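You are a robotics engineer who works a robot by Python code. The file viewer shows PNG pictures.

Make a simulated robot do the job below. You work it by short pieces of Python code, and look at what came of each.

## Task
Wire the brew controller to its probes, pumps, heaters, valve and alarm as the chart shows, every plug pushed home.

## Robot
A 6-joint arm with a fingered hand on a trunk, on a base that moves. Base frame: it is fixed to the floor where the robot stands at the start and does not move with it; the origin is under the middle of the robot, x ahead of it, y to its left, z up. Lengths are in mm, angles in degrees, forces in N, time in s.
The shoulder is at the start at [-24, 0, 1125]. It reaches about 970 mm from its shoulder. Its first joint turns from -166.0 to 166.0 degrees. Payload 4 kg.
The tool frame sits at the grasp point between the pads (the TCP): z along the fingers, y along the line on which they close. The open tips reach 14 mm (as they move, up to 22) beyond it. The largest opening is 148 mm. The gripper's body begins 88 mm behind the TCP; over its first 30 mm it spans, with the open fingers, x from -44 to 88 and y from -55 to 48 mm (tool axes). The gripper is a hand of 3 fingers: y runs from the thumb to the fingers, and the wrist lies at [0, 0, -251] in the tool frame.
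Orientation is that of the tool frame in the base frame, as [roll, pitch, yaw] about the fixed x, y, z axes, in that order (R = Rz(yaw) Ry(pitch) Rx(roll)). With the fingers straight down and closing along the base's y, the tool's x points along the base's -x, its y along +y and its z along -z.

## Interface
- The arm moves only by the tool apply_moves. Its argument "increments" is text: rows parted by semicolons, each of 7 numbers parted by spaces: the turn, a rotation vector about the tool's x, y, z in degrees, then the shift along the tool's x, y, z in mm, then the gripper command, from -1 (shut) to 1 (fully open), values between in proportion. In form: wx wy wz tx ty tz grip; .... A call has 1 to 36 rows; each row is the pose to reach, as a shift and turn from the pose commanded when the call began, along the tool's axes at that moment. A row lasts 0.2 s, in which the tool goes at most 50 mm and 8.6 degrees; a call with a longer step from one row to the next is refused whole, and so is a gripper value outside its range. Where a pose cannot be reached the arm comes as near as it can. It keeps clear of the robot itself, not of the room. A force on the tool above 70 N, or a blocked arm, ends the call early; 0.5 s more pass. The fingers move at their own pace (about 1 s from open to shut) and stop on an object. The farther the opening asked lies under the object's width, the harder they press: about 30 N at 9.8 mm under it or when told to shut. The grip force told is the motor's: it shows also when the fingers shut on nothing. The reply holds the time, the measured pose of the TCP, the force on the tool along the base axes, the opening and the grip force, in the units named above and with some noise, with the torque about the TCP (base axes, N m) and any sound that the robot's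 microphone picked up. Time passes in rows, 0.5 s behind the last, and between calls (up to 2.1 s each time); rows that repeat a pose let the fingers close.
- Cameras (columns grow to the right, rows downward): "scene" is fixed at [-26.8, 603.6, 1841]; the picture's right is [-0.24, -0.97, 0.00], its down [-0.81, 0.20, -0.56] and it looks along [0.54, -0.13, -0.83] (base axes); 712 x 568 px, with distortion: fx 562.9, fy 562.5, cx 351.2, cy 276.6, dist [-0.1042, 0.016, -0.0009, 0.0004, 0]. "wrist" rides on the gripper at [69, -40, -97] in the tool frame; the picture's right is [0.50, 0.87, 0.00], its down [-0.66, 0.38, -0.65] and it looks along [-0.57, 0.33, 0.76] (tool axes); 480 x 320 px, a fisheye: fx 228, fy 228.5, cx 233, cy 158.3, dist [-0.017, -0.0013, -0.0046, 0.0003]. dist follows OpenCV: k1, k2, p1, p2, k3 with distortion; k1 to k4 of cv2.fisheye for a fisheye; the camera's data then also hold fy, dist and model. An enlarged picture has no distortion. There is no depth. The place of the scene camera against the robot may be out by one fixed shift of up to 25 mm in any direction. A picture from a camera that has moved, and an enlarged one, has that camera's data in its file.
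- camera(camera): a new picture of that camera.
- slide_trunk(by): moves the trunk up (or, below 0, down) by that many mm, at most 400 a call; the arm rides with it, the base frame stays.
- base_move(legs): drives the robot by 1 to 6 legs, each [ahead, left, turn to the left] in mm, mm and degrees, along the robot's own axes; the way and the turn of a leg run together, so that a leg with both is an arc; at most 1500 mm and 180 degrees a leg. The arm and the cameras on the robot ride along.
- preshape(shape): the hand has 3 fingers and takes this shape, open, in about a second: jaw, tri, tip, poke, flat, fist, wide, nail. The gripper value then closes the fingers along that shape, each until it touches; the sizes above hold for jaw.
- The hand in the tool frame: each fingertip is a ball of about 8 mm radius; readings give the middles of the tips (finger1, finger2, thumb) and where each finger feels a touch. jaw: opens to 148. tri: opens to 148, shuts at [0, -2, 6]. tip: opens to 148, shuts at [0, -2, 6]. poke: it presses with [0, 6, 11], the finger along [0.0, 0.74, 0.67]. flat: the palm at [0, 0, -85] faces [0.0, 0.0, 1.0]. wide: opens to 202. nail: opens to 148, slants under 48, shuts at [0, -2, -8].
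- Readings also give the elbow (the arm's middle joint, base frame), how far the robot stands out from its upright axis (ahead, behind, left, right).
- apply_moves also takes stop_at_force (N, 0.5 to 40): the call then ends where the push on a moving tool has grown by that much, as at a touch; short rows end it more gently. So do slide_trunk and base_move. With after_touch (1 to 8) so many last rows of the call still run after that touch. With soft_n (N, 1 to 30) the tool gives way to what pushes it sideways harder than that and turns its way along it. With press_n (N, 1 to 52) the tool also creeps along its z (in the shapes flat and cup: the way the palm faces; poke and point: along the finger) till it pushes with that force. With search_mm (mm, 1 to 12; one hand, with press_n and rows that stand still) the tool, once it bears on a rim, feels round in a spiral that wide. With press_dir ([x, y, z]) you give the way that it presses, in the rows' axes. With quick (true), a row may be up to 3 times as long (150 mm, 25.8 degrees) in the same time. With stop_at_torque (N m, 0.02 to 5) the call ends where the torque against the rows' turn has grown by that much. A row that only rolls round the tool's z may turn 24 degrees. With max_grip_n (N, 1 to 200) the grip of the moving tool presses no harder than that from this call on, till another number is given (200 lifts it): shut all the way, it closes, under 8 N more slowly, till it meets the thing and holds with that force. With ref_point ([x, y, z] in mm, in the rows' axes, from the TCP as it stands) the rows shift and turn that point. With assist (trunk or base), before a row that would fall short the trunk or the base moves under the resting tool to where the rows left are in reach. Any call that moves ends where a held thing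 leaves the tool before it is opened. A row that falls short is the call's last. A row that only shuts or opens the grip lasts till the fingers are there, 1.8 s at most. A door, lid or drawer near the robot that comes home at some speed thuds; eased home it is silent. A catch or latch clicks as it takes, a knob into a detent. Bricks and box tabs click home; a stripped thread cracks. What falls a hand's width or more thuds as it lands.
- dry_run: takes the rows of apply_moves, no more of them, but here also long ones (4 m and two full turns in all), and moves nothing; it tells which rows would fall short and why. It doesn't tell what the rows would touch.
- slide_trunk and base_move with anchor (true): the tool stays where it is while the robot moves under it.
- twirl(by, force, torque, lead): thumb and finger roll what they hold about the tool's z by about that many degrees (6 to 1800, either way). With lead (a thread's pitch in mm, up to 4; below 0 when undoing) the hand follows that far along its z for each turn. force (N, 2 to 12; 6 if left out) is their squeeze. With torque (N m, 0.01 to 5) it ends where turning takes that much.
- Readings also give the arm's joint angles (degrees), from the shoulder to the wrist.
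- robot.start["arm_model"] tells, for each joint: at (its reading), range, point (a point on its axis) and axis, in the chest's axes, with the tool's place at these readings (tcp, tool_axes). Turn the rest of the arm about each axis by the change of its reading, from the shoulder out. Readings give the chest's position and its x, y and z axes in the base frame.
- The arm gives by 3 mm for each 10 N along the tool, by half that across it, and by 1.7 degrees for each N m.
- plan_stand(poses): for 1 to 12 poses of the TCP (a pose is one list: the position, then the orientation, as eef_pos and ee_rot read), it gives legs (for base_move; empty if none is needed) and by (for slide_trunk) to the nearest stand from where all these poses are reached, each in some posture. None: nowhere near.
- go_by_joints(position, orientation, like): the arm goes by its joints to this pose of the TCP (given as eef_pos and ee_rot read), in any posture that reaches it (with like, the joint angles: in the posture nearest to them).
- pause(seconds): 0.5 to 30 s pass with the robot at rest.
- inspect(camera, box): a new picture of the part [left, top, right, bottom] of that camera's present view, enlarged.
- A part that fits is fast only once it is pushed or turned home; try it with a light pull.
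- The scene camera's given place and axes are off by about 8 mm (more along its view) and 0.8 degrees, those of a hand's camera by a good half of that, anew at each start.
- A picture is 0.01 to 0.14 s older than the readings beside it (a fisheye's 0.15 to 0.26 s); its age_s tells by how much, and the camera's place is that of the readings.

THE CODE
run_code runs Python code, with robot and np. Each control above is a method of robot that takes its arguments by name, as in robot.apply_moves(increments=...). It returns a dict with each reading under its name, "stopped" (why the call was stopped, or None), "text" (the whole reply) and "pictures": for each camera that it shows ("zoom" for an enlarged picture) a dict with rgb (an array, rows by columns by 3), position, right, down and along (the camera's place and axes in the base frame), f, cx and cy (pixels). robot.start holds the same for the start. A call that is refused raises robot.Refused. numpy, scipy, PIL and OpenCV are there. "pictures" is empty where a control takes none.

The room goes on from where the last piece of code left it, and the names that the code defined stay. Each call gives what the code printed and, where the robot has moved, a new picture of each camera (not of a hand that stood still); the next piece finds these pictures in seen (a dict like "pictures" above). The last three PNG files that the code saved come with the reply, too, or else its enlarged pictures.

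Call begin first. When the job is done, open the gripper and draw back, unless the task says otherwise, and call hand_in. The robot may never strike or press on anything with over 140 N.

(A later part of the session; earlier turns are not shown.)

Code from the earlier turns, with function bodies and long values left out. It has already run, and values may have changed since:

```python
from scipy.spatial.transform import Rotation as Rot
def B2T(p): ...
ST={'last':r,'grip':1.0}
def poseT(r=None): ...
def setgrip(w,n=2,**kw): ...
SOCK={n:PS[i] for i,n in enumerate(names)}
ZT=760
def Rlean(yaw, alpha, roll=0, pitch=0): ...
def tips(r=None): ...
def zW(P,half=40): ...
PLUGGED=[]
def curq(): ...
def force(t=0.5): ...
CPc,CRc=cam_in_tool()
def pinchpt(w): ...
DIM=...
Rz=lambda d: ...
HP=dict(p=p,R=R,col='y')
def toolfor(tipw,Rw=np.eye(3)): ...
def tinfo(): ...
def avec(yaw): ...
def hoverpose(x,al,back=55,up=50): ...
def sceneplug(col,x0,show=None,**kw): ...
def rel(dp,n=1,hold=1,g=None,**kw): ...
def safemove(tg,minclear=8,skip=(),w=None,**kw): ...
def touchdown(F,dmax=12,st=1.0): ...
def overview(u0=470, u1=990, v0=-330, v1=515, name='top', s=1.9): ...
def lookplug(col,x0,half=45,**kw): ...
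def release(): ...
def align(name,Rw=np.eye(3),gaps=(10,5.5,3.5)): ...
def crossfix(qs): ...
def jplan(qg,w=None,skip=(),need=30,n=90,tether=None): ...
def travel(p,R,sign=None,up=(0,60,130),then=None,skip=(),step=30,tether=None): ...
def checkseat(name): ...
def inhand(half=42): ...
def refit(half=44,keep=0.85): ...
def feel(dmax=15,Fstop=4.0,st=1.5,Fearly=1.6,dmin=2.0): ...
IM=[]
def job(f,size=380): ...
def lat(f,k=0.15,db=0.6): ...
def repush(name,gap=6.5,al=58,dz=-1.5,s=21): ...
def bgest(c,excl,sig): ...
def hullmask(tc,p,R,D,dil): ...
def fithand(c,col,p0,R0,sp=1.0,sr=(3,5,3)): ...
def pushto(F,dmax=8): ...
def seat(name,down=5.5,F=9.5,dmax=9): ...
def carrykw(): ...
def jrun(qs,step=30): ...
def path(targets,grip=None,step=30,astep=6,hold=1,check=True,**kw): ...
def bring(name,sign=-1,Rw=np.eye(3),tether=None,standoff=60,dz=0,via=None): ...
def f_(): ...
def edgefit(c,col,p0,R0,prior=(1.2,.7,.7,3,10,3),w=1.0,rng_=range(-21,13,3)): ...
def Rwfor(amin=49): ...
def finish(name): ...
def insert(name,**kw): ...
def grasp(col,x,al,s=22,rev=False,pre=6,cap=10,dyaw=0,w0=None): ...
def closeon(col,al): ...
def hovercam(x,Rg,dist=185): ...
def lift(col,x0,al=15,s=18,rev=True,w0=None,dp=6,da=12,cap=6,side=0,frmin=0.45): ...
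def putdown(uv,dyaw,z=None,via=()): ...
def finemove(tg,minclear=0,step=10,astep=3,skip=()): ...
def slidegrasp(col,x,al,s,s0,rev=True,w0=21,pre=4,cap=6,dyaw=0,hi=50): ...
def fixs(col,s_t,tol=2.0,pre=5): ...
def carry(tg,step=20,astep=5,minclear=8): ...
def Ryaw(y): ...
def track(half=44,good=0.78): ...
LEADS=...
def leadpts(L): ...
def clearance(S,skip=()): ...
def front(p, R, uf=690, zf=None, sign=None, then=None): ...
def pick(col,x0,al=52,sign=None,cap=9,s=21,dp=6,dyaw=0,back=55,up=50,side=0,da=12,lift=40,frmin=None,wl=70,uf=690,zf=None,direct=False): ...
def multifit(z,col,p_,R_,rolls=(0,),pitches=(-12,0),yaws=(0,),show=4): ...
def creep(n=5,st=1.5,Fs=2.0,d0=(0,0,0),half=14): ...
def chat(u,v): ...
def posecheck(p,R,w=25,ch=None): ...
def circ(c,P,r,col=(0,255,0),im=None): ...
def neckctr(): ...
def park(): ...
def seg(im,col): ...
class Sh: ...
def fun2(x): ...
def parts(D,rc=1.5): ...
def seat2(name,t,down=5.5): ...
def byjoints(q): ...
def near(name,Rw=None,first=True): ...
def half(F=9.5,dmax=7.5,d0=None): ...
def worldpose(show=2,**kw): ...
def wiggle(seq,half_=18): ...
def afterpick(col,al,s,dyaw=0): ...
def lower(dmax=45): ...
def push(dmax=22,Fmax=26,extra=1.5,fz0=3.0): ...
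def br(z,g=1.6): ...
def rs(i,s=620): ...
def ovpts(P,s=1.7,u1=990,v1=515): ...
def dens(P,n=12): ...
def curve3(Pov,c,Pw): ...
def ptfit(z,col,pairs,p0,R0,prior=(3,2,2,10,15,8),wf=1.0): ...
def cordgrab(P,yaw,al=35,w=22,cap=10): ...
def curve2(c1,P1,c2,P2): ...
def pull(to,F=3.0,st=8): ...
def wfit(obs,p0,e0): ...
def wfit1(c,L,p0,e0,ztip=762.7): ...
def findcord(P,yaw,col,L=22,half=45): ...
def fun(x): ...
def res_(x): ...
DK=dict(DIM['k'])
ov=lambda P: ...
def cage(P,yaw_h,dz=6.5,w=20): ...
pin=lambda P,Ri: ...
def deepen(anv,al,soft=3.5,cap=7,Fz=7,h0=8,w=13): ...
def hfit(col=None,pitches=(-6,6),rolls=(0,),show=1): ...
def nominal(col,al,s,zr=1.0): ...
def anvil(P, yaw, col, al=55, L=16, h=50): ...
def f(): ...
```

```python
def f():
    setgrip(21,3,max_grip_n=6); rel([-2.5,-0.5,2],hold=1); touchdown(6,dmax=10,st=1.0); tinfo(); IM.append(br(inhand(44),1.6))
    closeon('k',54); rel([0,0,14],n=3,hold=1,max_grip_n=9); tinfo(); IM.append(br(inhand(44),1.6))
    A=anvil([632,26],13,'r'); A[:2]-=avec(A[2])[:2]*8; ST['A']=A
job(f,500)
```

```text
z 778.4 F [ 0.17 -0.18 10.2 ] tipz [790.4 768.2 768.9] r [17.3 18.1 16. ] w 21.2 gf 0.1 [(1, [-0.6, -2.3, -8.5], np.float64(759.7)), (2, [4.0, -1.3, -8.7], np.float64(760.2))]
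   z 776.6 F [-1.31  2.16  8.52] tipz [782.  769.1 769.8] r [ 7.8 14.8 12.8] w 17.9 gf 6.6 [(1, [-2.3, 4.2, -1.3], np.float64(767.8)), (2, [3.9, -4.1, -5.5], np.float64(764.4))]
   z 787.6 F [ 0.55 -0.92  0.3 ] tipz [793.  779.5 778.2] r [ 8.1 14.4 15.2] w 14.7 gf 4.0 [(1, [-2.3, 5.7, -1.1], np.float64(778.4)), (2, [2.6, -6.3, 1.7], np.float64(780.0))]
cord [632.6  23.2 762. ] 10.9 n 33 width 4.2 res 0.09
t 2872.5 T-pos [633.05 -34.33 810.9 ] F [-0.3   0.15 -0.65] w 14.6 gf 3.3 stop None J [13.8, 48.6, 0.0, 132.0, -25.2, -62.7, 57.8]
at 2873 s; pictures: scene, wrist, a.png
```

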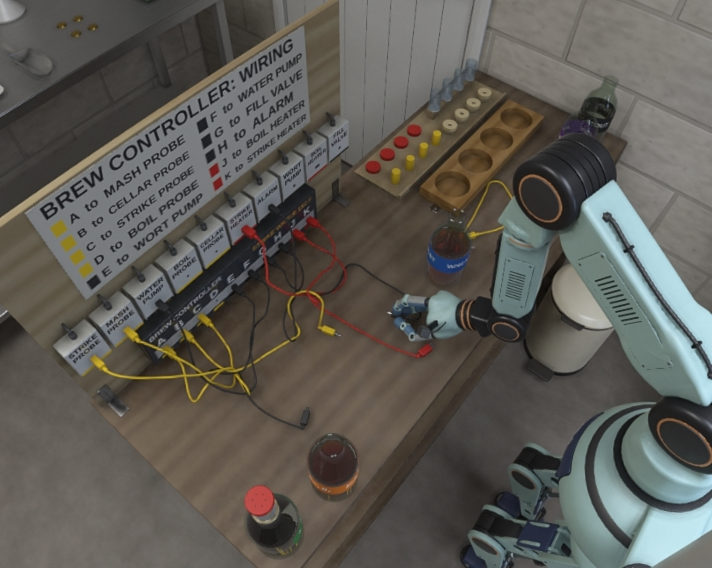

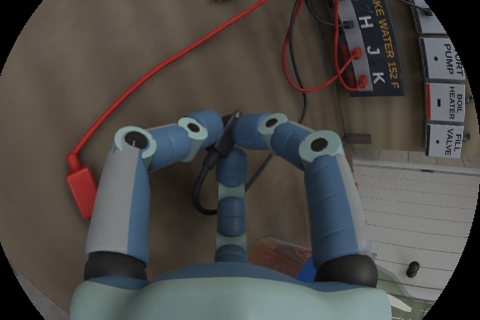

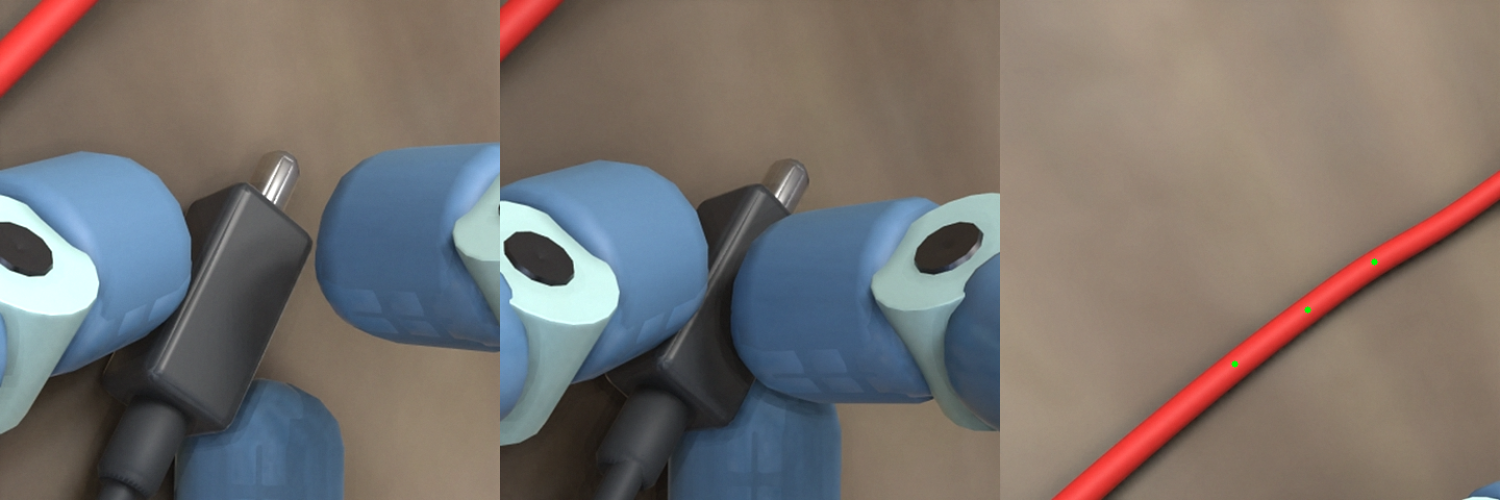

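```python
def f():
    A=ST['A'].copy(); A[2]-=6; A[1]+=0.8
    deepen(A,55,h0=9,w=13,cap=8.5,Fz=8); nominal('k',54,21); HP['R']=HP['R']@Rz(6); hfit(rolls=(-6,6))
job(f,500)
```

```text
z 783.1 F [ 0.13  0.18 -0.25] tipz [791.  773.7 774.7] r [12.2 15.3 14.1] w 16.7 gf 3.2 [(1, [-2.1, 5.7, -0.4], np.float64(773.2)), (2, [0.7, -7.1, 0.2], np.float64(775.0))]
   z 775.7 F [0.32 2.24 9.06] tipz [783.6 768.5 768.6] r [12.2 14.1 11.5] w 16.7 gf 3.3 [(0, [1.3, -1.3, -7.3], np.float64(776.4)), (1, [-0.0, 3.6, -1.9], np.float64(766.5)), (2, [2.7, -2.8, -6.2], np.float64(762.4))]
   z 794.8 F [-0.06  0.14 -0.25] tipz [800.5 786.  786.3] r [10.  13.4 13.9] w 15.7 gf 3.4 [(1, [-0.7, 4.8, 0.0], np.float64(786.0)), (2, [-0.3, -6.1, 0.0], np.float64(786.4))]
(6, 6, 0) [-0.  -0.1  0.6  5.  -6.9 -1. ] 0.695 lean 53 [[-12.8, 4.9, 13.9], [-22.9, -8.9, 1.9], [-20.4, 14.4, -2.2]]
(6, -6, 0) [-0.1  0.2  0.7  1.2  4.3 -1.8] 0.668 lean 52 [[-12.2, 3.8, 13.9], [-22.6, -9.0, 1.3], [-19.8, 14.4, -1.4]]
  world yaw,pitch(+down),roll [ 8.7 -1.5 10.9]
t 2884.9 T-pos [623.31  21.15 794.8 ] F [-0.06  0.14 -0.25] w 15.7 gf 3.4 stop None J [-0.6, 51.7, 0.0, 134.3, -2.9, -68.5, 59.0]
at 2885 s; pictures: scene, wrist, a.png
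```

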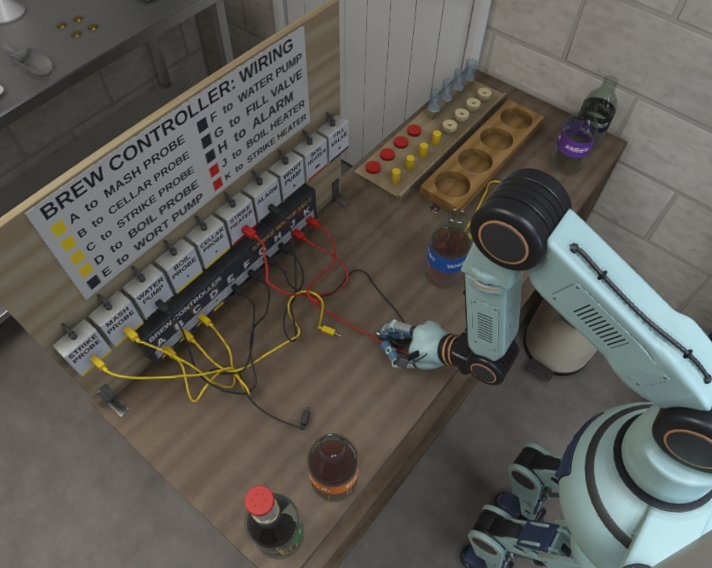

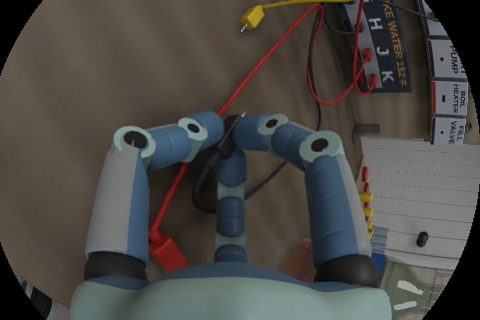

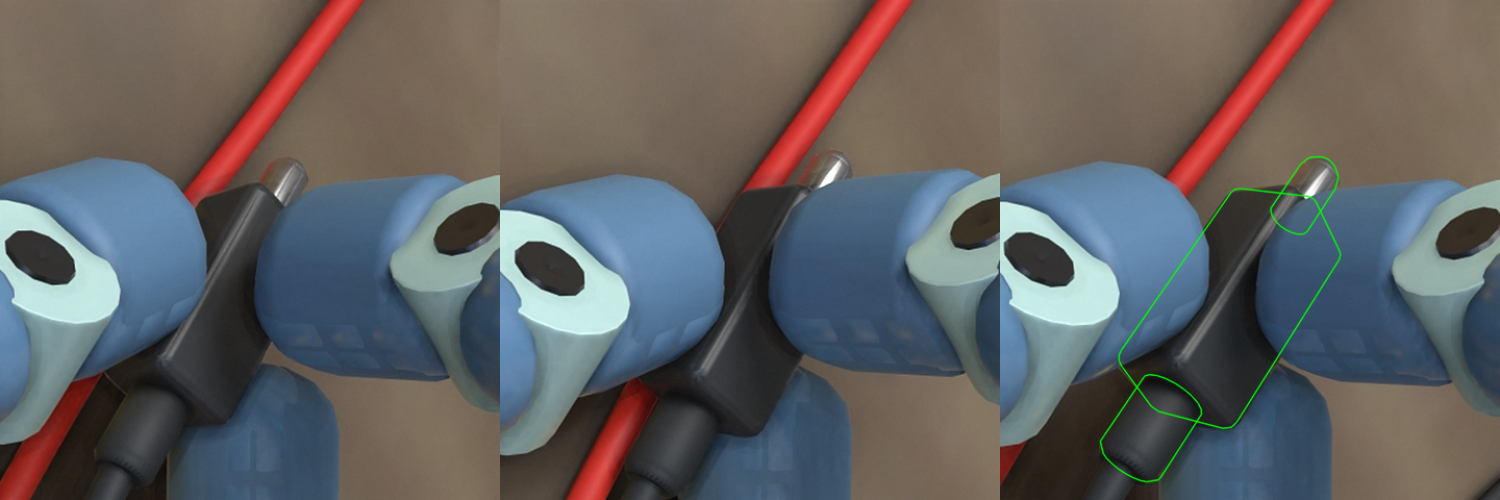

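```python
def f():
    p,R=poseT(); rel([0,0,0],hold=0,max_grip_n=10); pp,Rt=toolfor(SOCK['FILL VALVE']-[50,0,-3])
    carry([(np.array([650,10,860.]),R),(np.array([730,-60,950.]),Ryaw(0)),(np.array([800,-170,985.]),Ryaw(0)),(pp,Rt)],step=20,astep=6)
    tinfo(); IM.append(track(good=0.7))
job(f,600)
```

```text
q [ 17.  41.   0.  89. -24. -13.  69.] err 0.0 jump 5 marg 12 clear {'table': 34}
cable force [0.18 0.07 0.09] 10.8
   z 979.4 F [0.18 0.07 0.09] tipz [984.4 974.1 970.2] r [ 8.9 13.2 11.4] w 10.8 gf 7.2 [(0, [-1.7, -1.3, -8.2], np.float64(976.2)), (1, [1.1, 4.1, -1.7], np.float64(972.4)), (2, [0.1, -5.8, -0.2], np.float64(970.0))]
track [ 0.8 -0.4  0.6 -0.2  5.2 -1.8] 0.38 0.83 taken lean 59
t 2903.9 T-pos [ 864.62 -206.58  979.4 ] F [-0.04 -0.13 -0.27] w 10.8 gf 7.1 stop None J [17.4, 40.3, 0.0, 89.4, -23.6, -13.0, 68.7]
at 2904 s; pictures: scene, wrist, a.png
```

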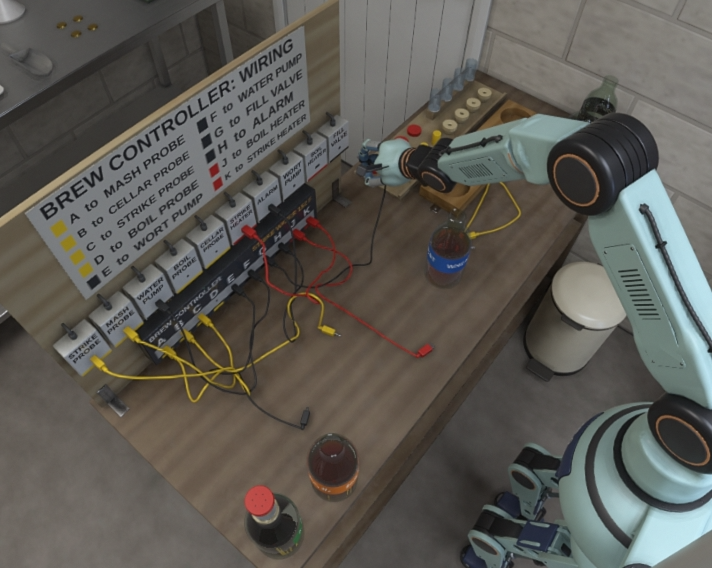

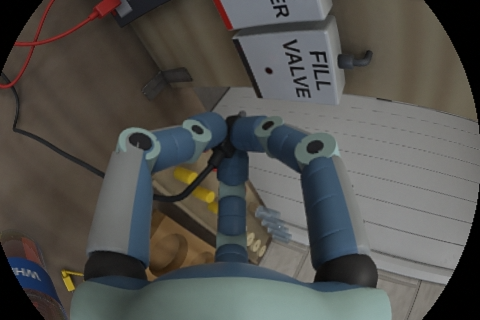

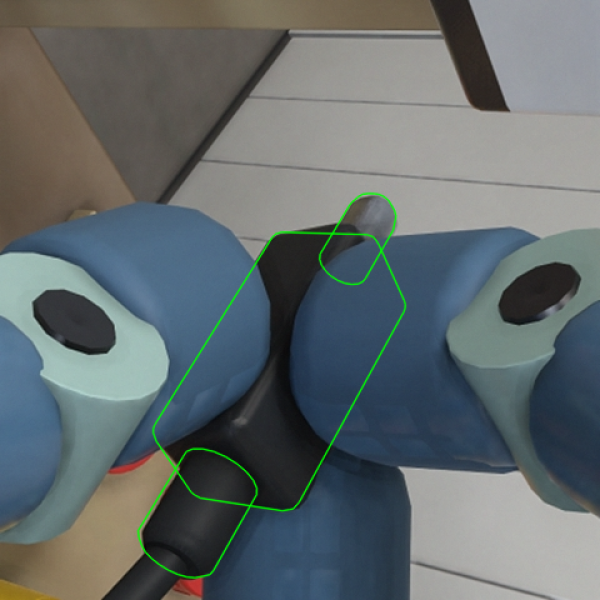

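```python
def near2(name):
    S=SOCK[name]+ST.get('off',0); S[0]=949.
    pp,Rt=toolfor(S-[20,0,0]); finemove([(pp,Rt)],step=10,astep=2); IM.append(track(good=0.7))
    pp,Rt=toolfor(S-[12,0,0],Rwfor()); finemove([(pp,Rt)],step=5,astep=1.3); print('J',curq())
    IM.append(track(good=0.65)); IM.append(align(name,gaps=(10,6.5,4.5))[60:540,60:540]); tinfo(); print(Rot.from_matrix(poseT()[1]@HP['R']).as_euler('ZYX',degrees=True).round(1))
def f():
    hfit(pitches=(0,),rolls=(-16,-8,0)); near2('FILL VALVE')
job(f,450)
```

```text
(0, 0, 0) [ 0.1  0.1  0.1  0.2  0.3 -0.3] 0.832 lean 59 [[-15.9, 4.5, 13.4], [-23.6, -8.7, 2.2], [-21.8, 12.5, -1.4]]
(-8, 0, 0) [ 0.8  0.1 -0.2 -0.6  1.1 -0.7] 0.828 lean 60 [[-16.8, 2.7, 14.3], [-24.2, -8.7, 1.1], [-22.5, 12.8, 0.7]]
  world yaw,pitch(+down),roll [-2.2  5.6 -0.2]
track [ 0.4 -0.1 -0.   0.1  0.9 -0.8] 0.69 0.75 taken lean 60
lean in hand 60, nose up 0
J [ 17.4  46.5   0.   82.4 -26.2 -19.3  70.8]
track [ 0.4 -0.   0.3  0.8  0.3 -0.1] 0.41 0.64 taken lean 61
hole [ 949.   -214.79  962.47] size [7.12 7.  ] tip [ 939.32 -209.16  965.24] tip-hole [-9.68  5.62  2.76]
hole [ 949.   -214.67  964.35] size [7.12 6.88] tip [ 943.95 -214.31  964.04] tip-hole [-5.05  0.36 -0.31]
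no hole found
   z 969.7 F [ 0.12  0.16 -0.1 ] tipz [975.6 964.2 960.7] r [ 8.9 13.3 11.4] w 10.7 gf 7.2 [(0, [0.2, -1.0, -8.1], np.float64(967.6)), (1, [0.6, 3.8, 0.0], np.float64(964.2)), (2, [-0.4, -5.0, -0.2], np.float64(960.5))]
[-0.2  0.3  0.8]
t 2910.4 T-pos [ 909.96 -210.87  969.7 ] F [ 0.12  0.16 -0.1 ] w 10.7 gf 7.2 stop None J [17.8, 47.6, 0.0, 80.6, -28.2, -18.8, 72.6]
at 2910 s; pictures: scene, wrist, a.png
```

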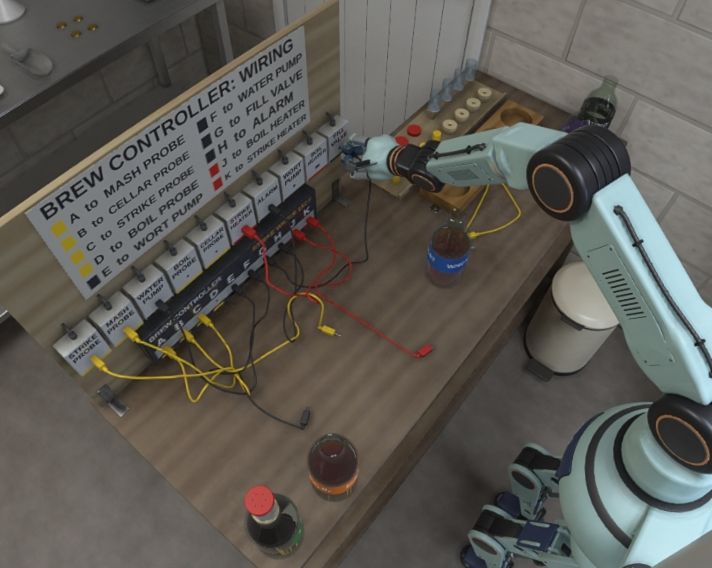

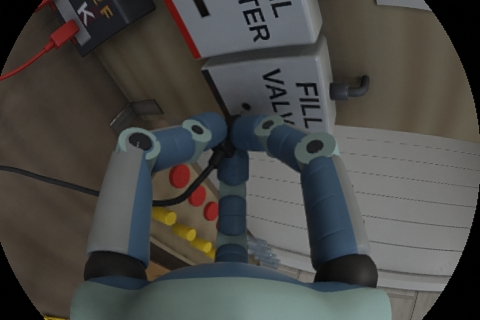

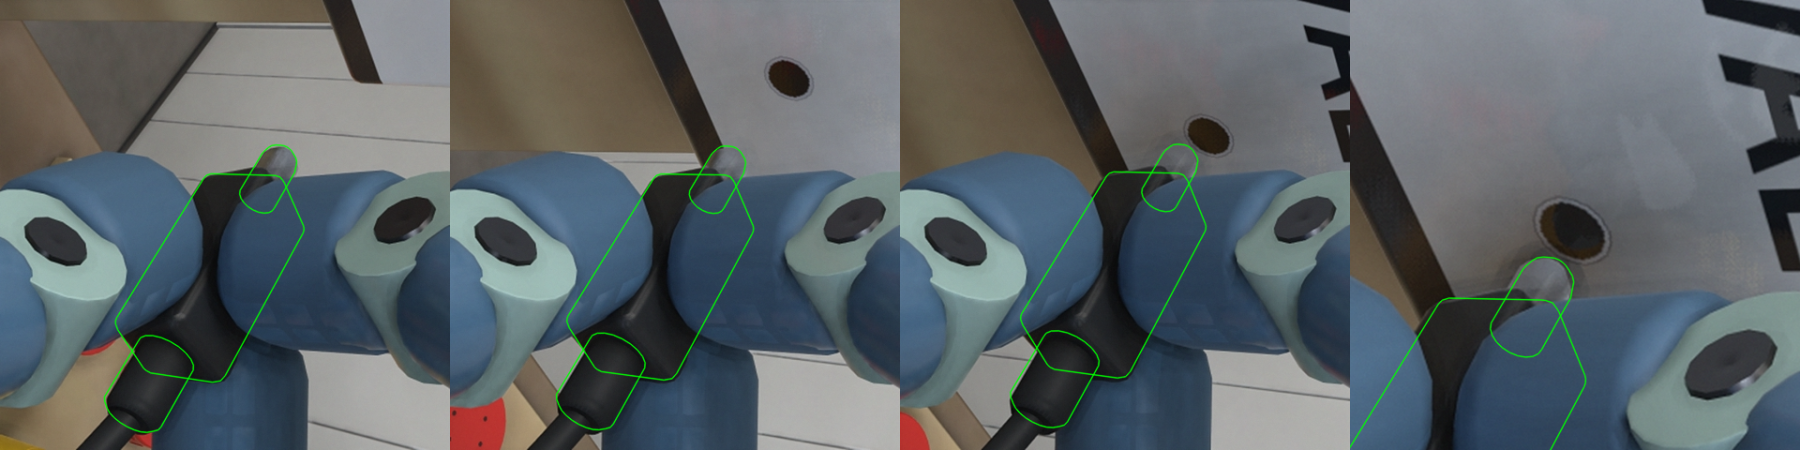

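```python
def f():
    creep(6,st=1.5,Fs=2.0,d0=(0.3,0,0.3)); tinfo()
job(f,360)
```

```text
[ 947.5 -215.   963.2] [ 0.5  0.3 -0.3]
   [ 948.1 -215.2  964.7] [ 0.4  0.  -0.4]
   [ 949.1 -214.5  963.8] [-1.7  0.8 -0.1]
   [ 950.1 -214.8  964.8] [-2.6  1.4  0.2]
   z 972.2 F [-2.62  1.34  0.16] tipz [977.5 966.8 963.2] r [ 7.7 13.7 11.4] w 12.3 gf 10.0 [(0, [2.9, -2.1, -7.1], np.float64(970.5)), (1, [0.5, 4.3, -1.0], np.float64(965.8)), (2, [0.3, -5.0, 1.6], np.float64(964.8))]
t 2915.1 T-pos [ 915.84 -210.56  972.2 ] F [-2.62  1.34  0.16] w 12.3 gf 10.0 stop None J [17.6, 48.1, 0.0, 79.1, -29.2, -17.9, 73.8]
at 2915 s; pictures: scene, wrist, a.png
```

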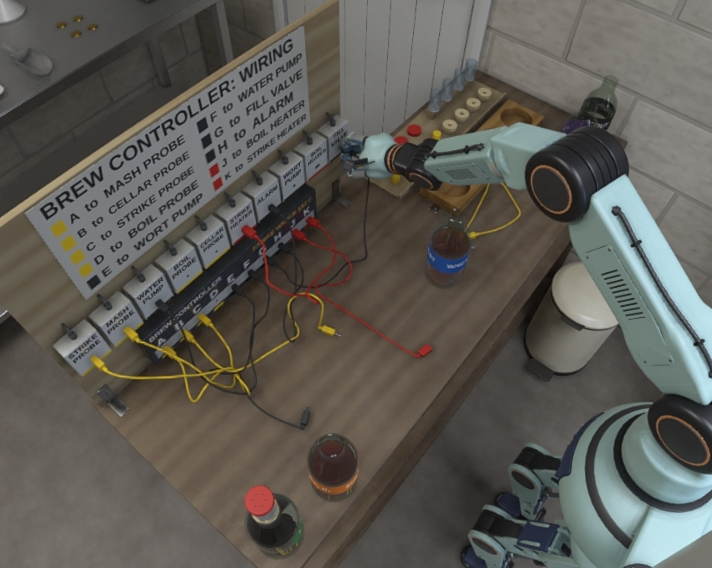

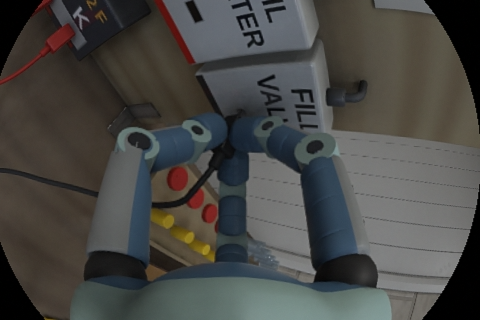

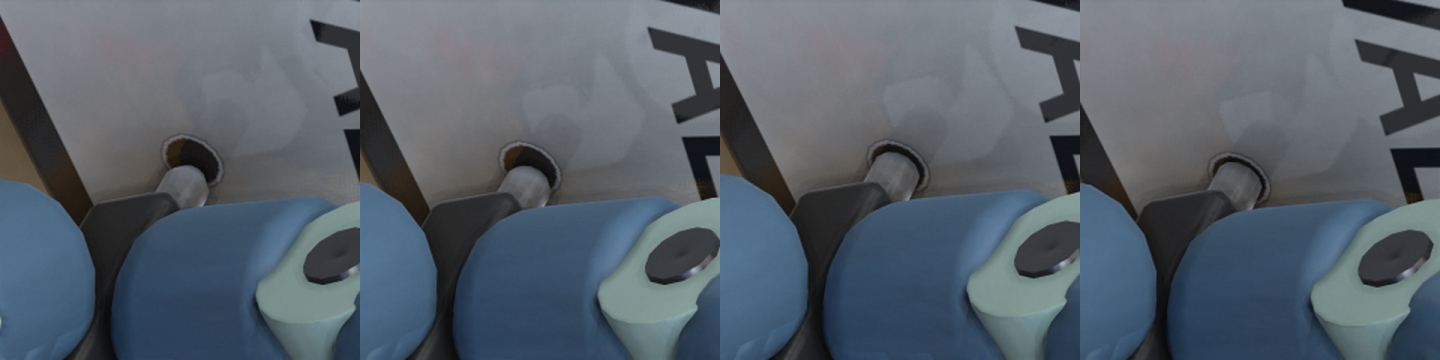

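```python
def drive(cap=18,Fpre=15,Fpost=14,dmax=21,fz0=3.5):
    f=force(); tot=0; sn=False; log=[]; up=0
    try:
        while tot<dmax:
            dz=min(3-up,max(0,0.2*(f[2]-fz0))); up+=dz
            r=rel(np.array([1.5,0,dz])+lat(f)*[0,1,0],hold=3,max_grip_n=cap); tot+=1.5; f=B2T(r['mean force']); h=str(r.get('heard','') or '')
            log.append('%.1f(%.1f): %.1f %.1f %.1f %s'%(tot,poseT()[0][0],*f,h))
            if 'snap' in h: sn=True; continue
            if f[0]<-(Fpost if sn else Fpre): break
    finally: print('   drive',' | '.join(log))
    tinfo(); return sn
def f():
    ST['ok']=drive(); IM.append(br(zW(SOCK['FILL VALVE']+[-3,-4,-2],16),1.7)); IM.append(br(inhand(44),1.6))
job(f,560)
```

```text
drive 1.5(917.6): -3.7 1.2 1.8  | 3.0(917.3): -4.5 0.8 2.0  | 4.5(917.9): -5.8 1.4 2.3  | 6.0(919.5): -7.9 1.7 2.2  | 7.5(919.8): -10.2 1.2 3.5  | 9.0(920.3): -11.9 2.1 3.2  | 10.5(923.8): -10.0 1.5 2.5 snap | 12.0(923.9): -10.7 1.8 2.8  | 13.5(924.4): -14.4 1.9 2.2 
   z 974.4 F [-14.36   1.91   2.22] tipz [978.  968.3 965.6] r [ 6.  13.2 11.9] w 12.4 gf 17.7 [(0, [4.2, 2.4, -6.1], np.float64(971.9)), (1, [-0.0, 4.4, -1.2], np.float64(967.0)), (2, [0.5, -4.3, 0.4], np.float64(965.9))]
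t 2923.7 T-pos [ 924.4  -210.53  974.4 ] F [-14.36   1.91   2.22] w 12.4 gf 17.7 stop None J [17.2, 49.3, 0.0, 76.3, -30.7, -16.1, 75.6]
at 2924 s; pictures: scene, wrist, a.png
```

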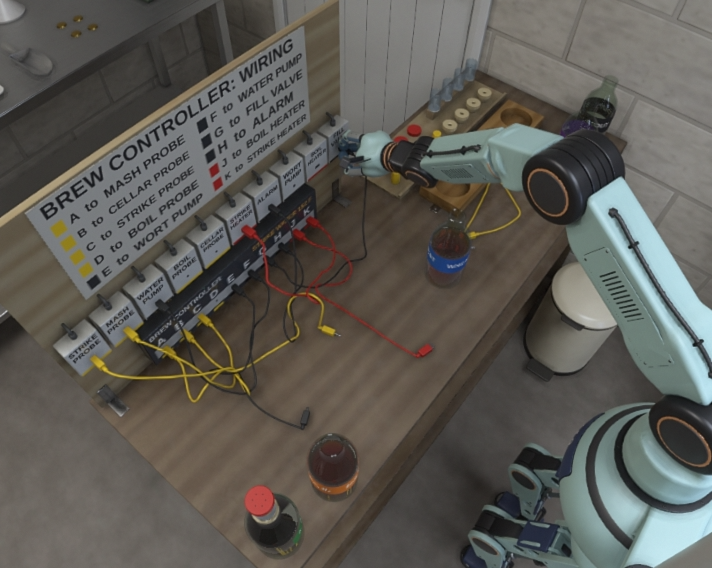

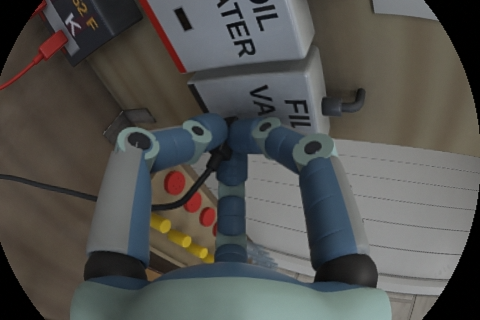

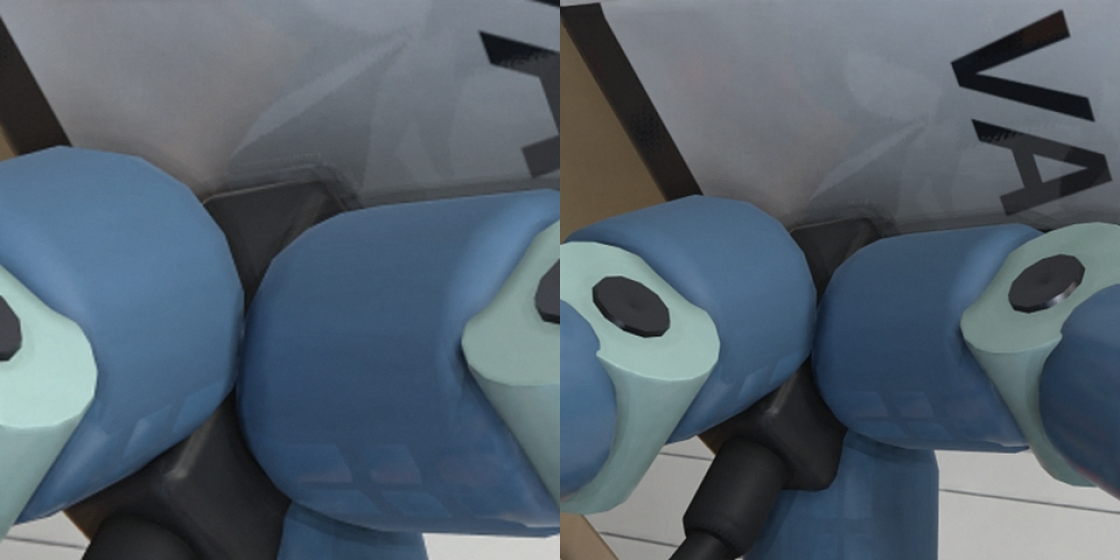

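```python
DIM['k'].update(DK)
def f():
    release(); PLUGGED.append('FILL VALVE'); IM.append(checkseat('FILL VALVE'))
    p,R=poseT(); safemove([(np.array([790,-215,1070.]),R)],step=25,minclear=0); park()
LEADS['fill']=[(909,-213,966),(875,-210,945),(850,-190,880),(820,-130,800)]
job(f,500)
overview(470,990,-400,400,'top',1.8)
```

```text
t 2934.4 T-pos [ 641.75 -433.88 1171.2 ] F [0.02 0.36 0.3 ] w 24.7 gf 0.1 stop None J [49.7, 15.5, 0.0, 105.9, -72.4, -25.3, 124.5]
at 2934 s; pictures: scene, wrist, a.png, top.png
```

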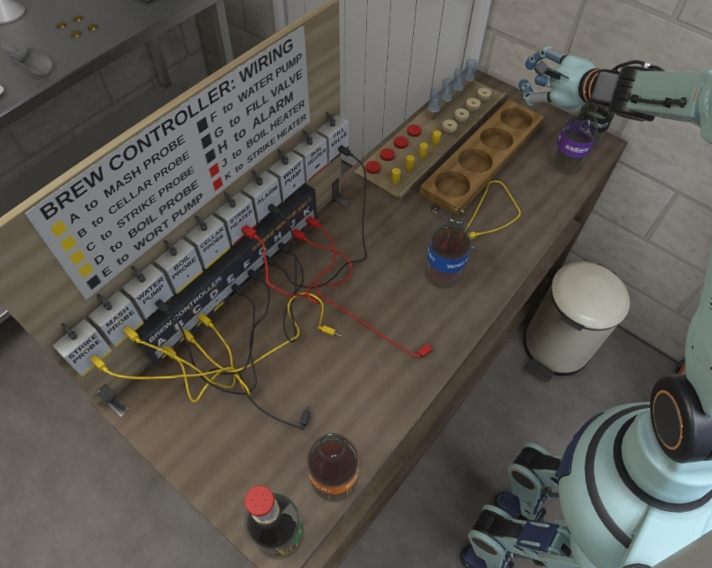

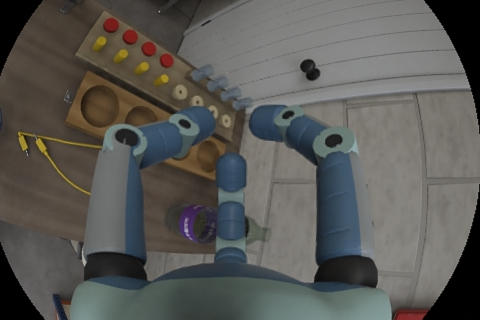

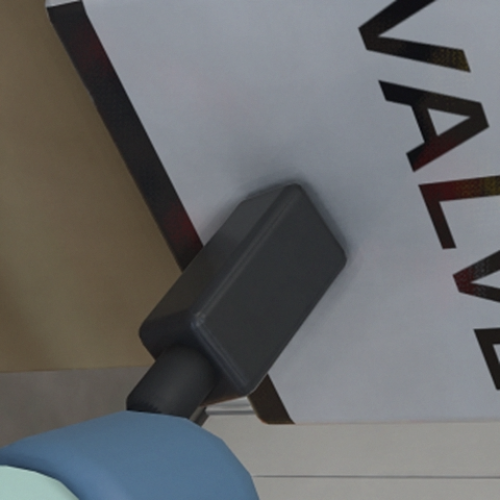

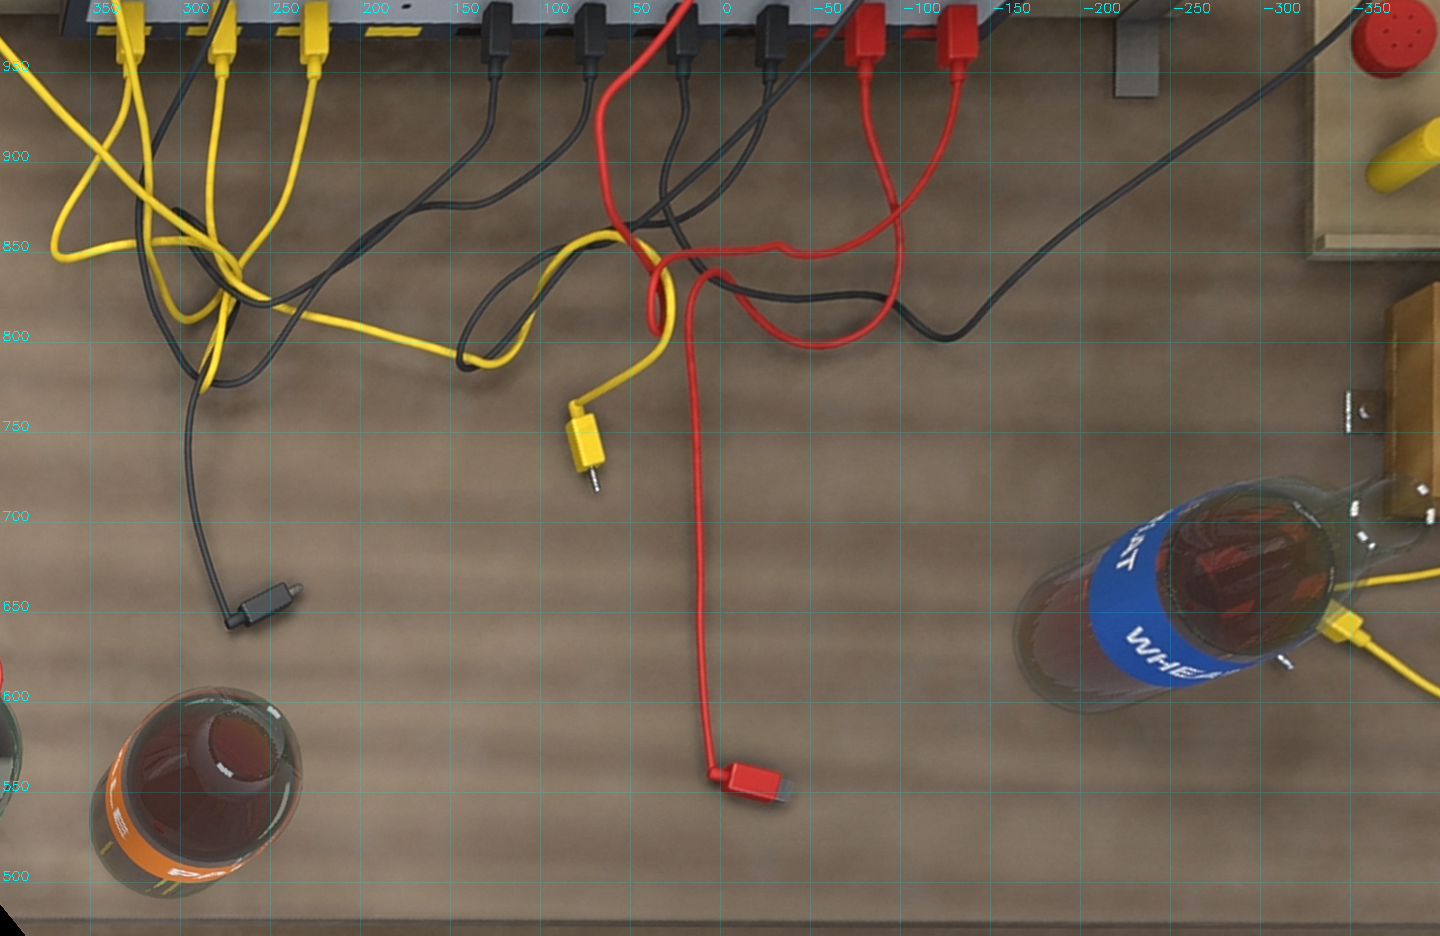

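```python
def f():
    x0=sceneplug('r',[553,-31,-100]); ph,pg,Rg=hoverpose(x0,53,45,60); print(posecheck(pg,Rg)); setgrip(70)
    travel(ph,Rg,sign=-1,then=[(pg,Rg)]); x,fr,im=lookplug('r',x0); IM.append(im); ST['x']=x
job(f,600)
```

```text
scene fit [ 551.56  -30.26 -104.22] 0.21 0.98 108
[([-20, 59, 0, 92, 132, -68, 43], {}), ([-20, 59, 0, 92, -48, 68, -137], {})]
wrist fit [ 548.27  -31.23 -104.26] 0.79 0.97 106
t 2940.6 T-pos [565.74  32.96 837.7 ] F [-0.08 -0.34 -0.02] w 69.7 gf 0.2 stop None J [-23.9, 54.2, 0.0, 90.5, 137.0, -74.9, 39.2]
at 2941 s; pictures: scene, wrist, a.png
```

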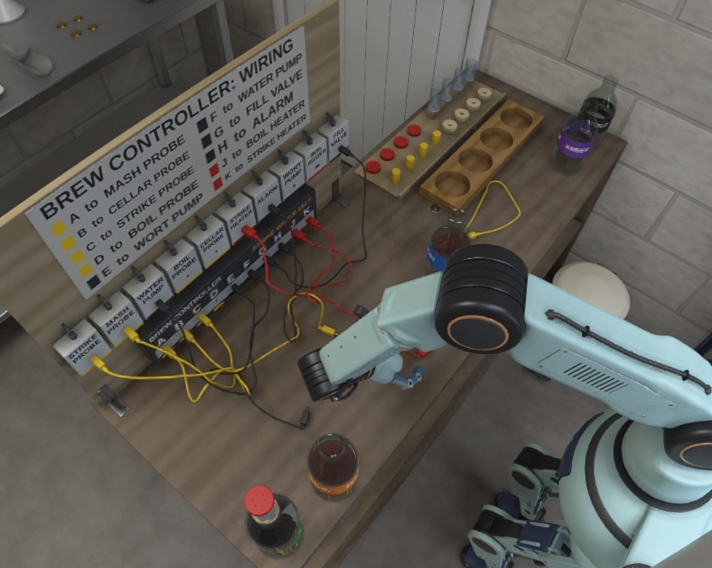

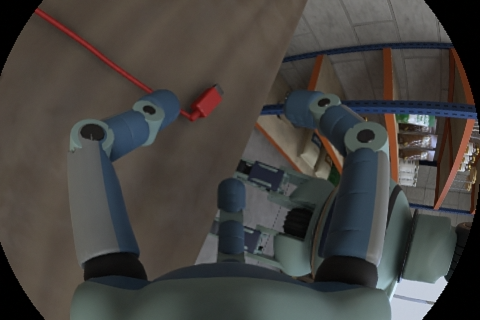

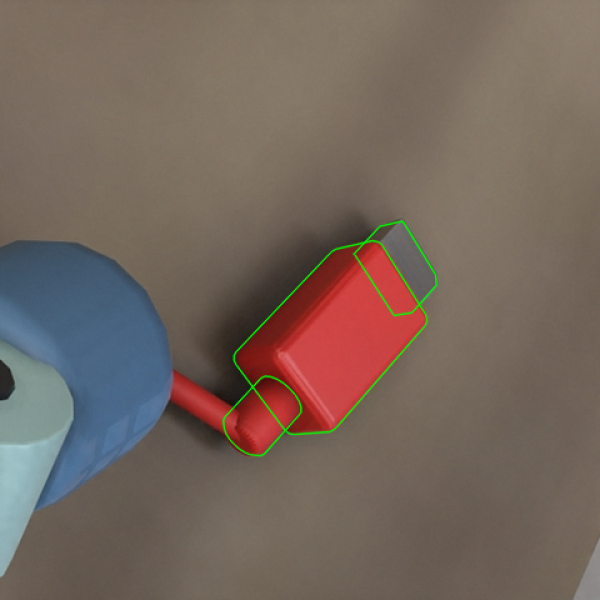

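```python
overview(470,990,-330,515,'top')
def f():
    x,fr,im=lookplug('r',ST['x']); IM.append(im); ST['x']=x; print(x,fr)
job(f,500)
```

```text
wrist fit [ 548.27  -31.2  -104.26] 0.74 0.97 106
[ 548.27  -31.2  -104.26] 0.9716981132075472
t 2941.1 T-pos [565.74  32.96 837.8 ] F [-0.02 -0.2   0.06] w 69.7 gf 0.0 stop None J [-23.9, 54.2, 0.0, 90.5, 137.0, -74.9, 39.2]
at 2941 s; pictures: scene, wrist, top.png, a.png
```

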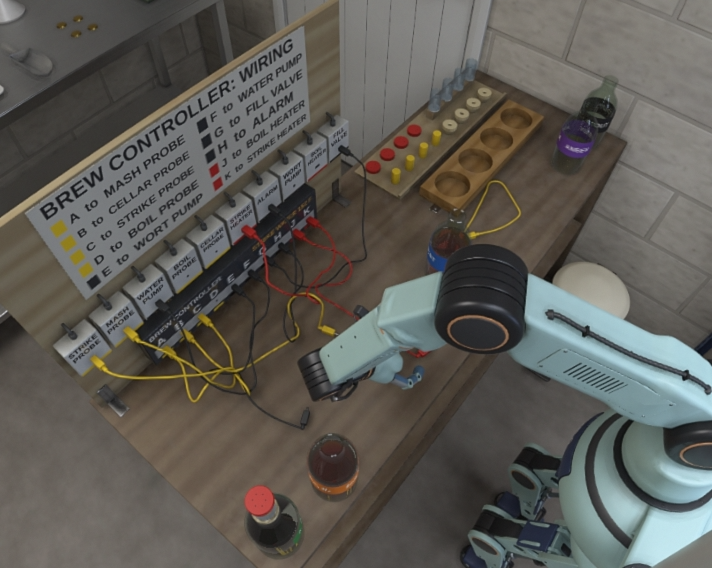

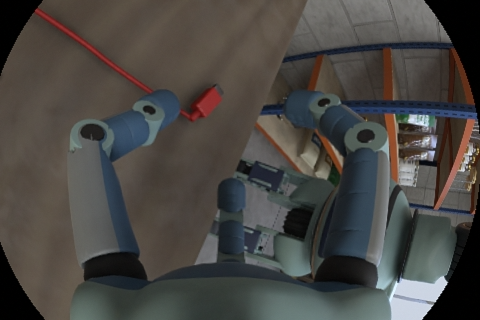

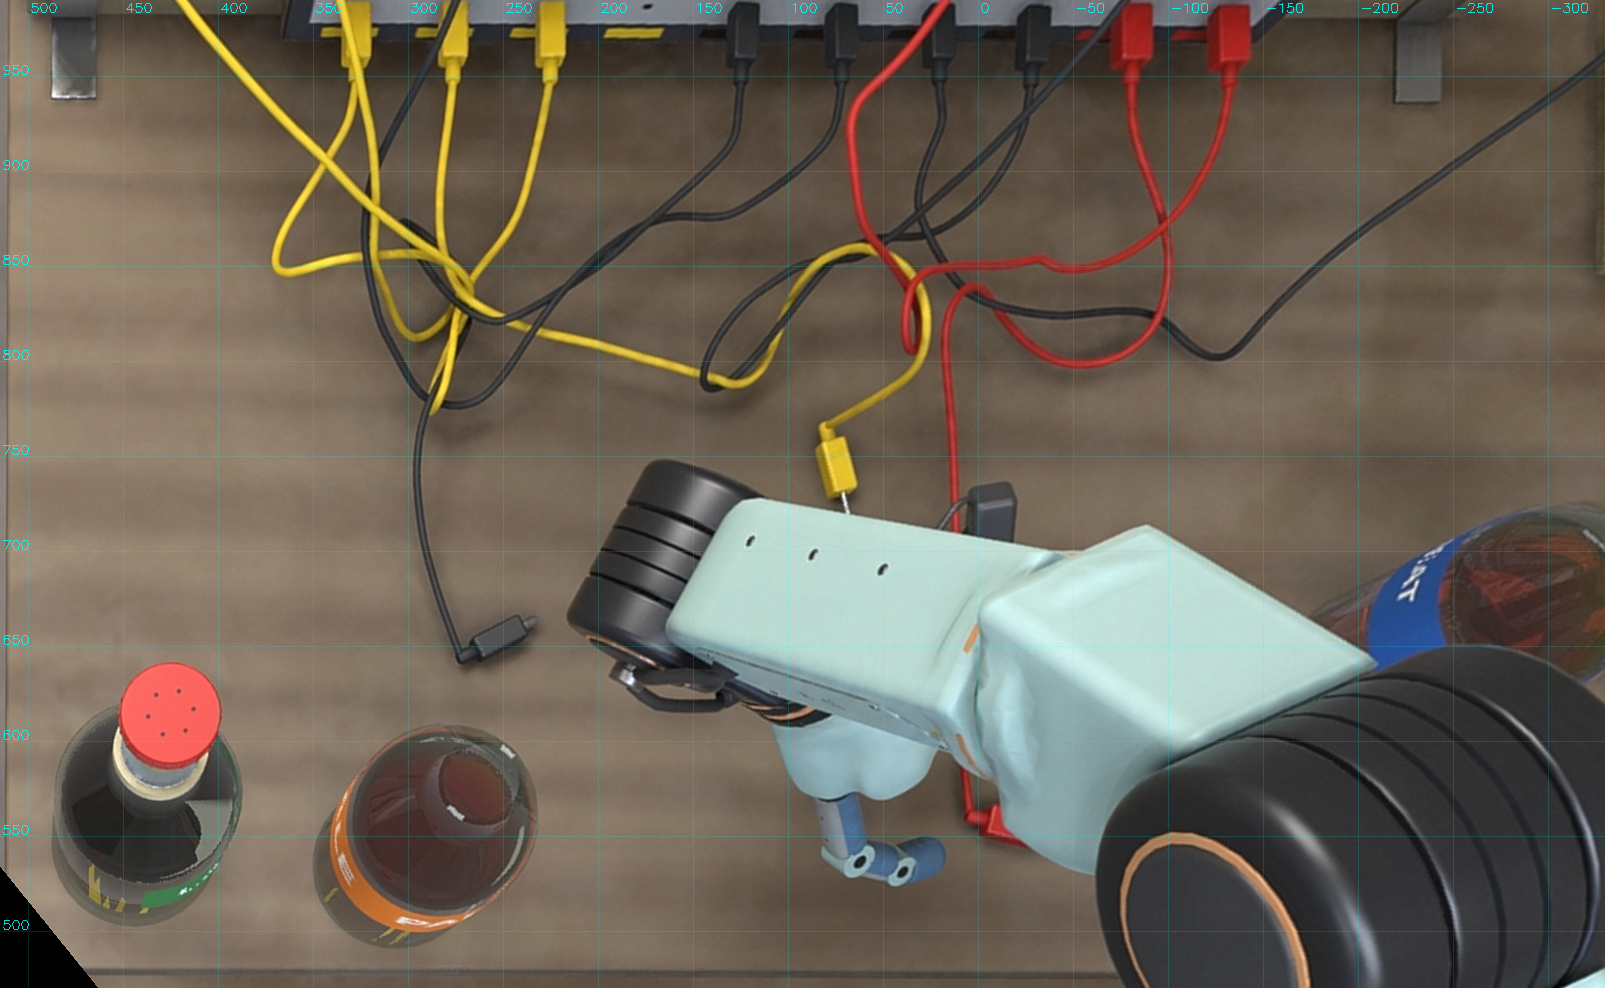

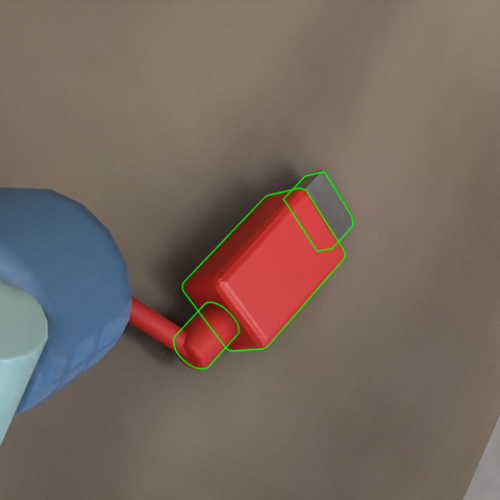

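```python
def f():
    grasp('r',ST['x'],53,s=21.5,cap=6)
    rel([0,0,0],hold=2,max_grip_n=9)
    rel([0,0,22],n=4,hold=3); tinfo()
    nominal('r',53,21.5); hfit(rolls=(-6,6))
job(f,500)
```

```text
z 781.1 F [ 1.18 -1.11  8.85] tipz [794.9 768.3 769.6] r [22.1 21.9 21.1] w 28.7 gf 0.0 [(1, [-2.5, 0.0, -7.5], np.float64(760.9)), (2, [-1.7, -3.6, -9.4], np.float64(760.1))]
   z 778.9 F [1.21 0.92 4.96] tipz [780.1 769.5 770.1] r [ 4.4 17.  15.6] w 14.7 gf 6.1 [(0, [-2.7, -4.5, -7.8], np.float64(772.4)), (1, [6.7, -2.1, 0.6], np.float64(770.1)), (2, [-5.7, 0.7, -2.8], np.float64(767.2))]
   z 798.5 F [ 0.24 -0.17  0.31] tipz [798.5 788.4 789.7] r [ 2.1 17.4 14.7] w 13.9 gf 6.1 [(0, [0.1, -0.9, -7.1], np.float64(791.4)), (1, [6.6, -1.4, 0.7], np.float64(789.1)), (2, [-5.5, 1.5, -0.3], np.float64(789.4))]
(-6, 6, 0) [-1.7 -0.4 -0.9  2.5  3.1 -0.5] 0.501 lean 62 [[-17.8, 0.2, 12.2], [-19.2, -14.7, 0.9], [-20.3, 13.5, 3.8]]
(6, 6, 0) [-1.3 -0.5 -0.7 -1.7  3.8 -0.9] 0.496 lean 63 [[-18.3, 1.6, 12.0], [-19.6, -14.7, 2.7], [-20.6, 13.6, 1.8]]
  world yaw,pitch(+down),roll [-105.     8.8   -3.6]
t 2961.2 T-pos [553.52 -12.75 798.5 ] F [ 0.24 -0.17  0.31] w 13.9 gf 6.1 stop None J [-19.7, 56.8, 0.0, 94.5, 132.5, -68.7, 42.5]
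at 2961 s; pictures: scene, wrist, a.png
```

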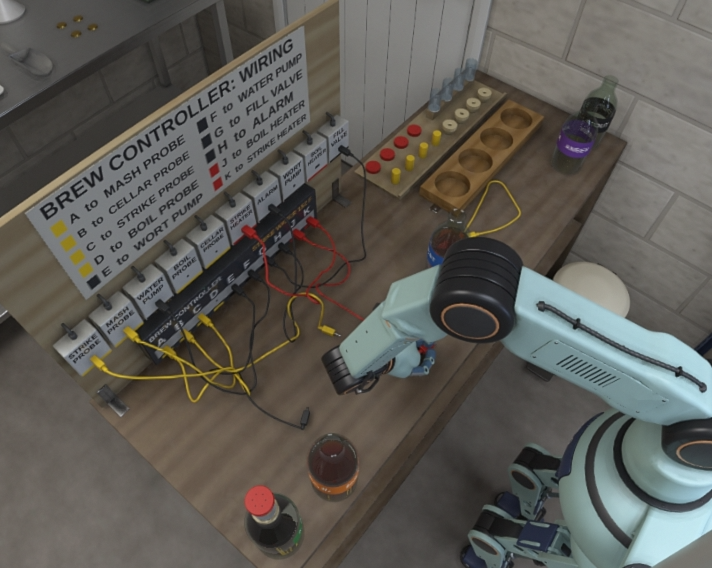

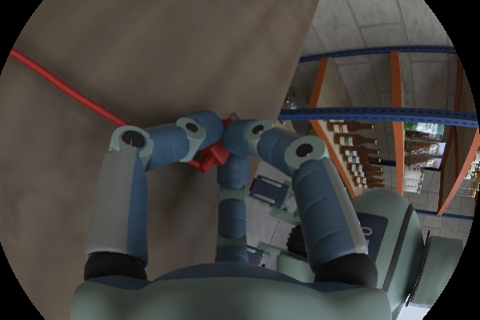

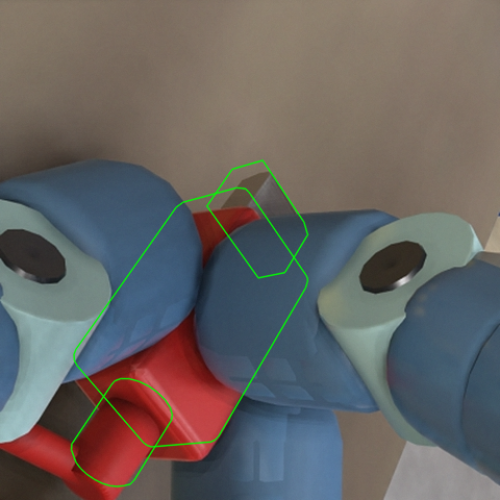

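```python
def f():
    rel([0,0,0],hold=2,max_grip_n=9)
    carry([pin((580,-15,803),Rlean(-60,53)),pin((620,-12,806),Rlean(-25,54)),pin((660,-8,810),Rlean(0,55))],step=14,astep=4)
    tinfo(); IM.append(br(inhand(44),1.5)); IM.append(br(inhand(120),1.5))
job(f,500)
```

```text
q [  1.  47.   0. 131.  -1. -60.  60.] err 0.0 jump 6 marg 14 clear {'pale': 34, 'table': 22}
cable force [-0.28 -0.16 -0.23] 13.5
   z 820.6 F [-0.28 -0.16 -0.23] tipz [820.7 811.4 811.8] r [ 3.1 16.4 14.7] w 13.5 gf 6.3 [(0, [-1.3, 1.1, -6.5], np.float64(814.2)), (1, [1.0, 5.0, 0.1], np.float64(811.5)), (2, [-0.3, -5.0, -0.6], np.float64(811.3))]
t 2969.5 T-pos [660.36  -8.6  820.6 ] F [-0.28 -0.16 -0.23] w 13.5 gf 6.3 stop None J [1.7, 47.1, 0.0, 130.9, -1.5, -60.6, 60.3]
at 2969 s; pictures: scene, wrist, a.png
```

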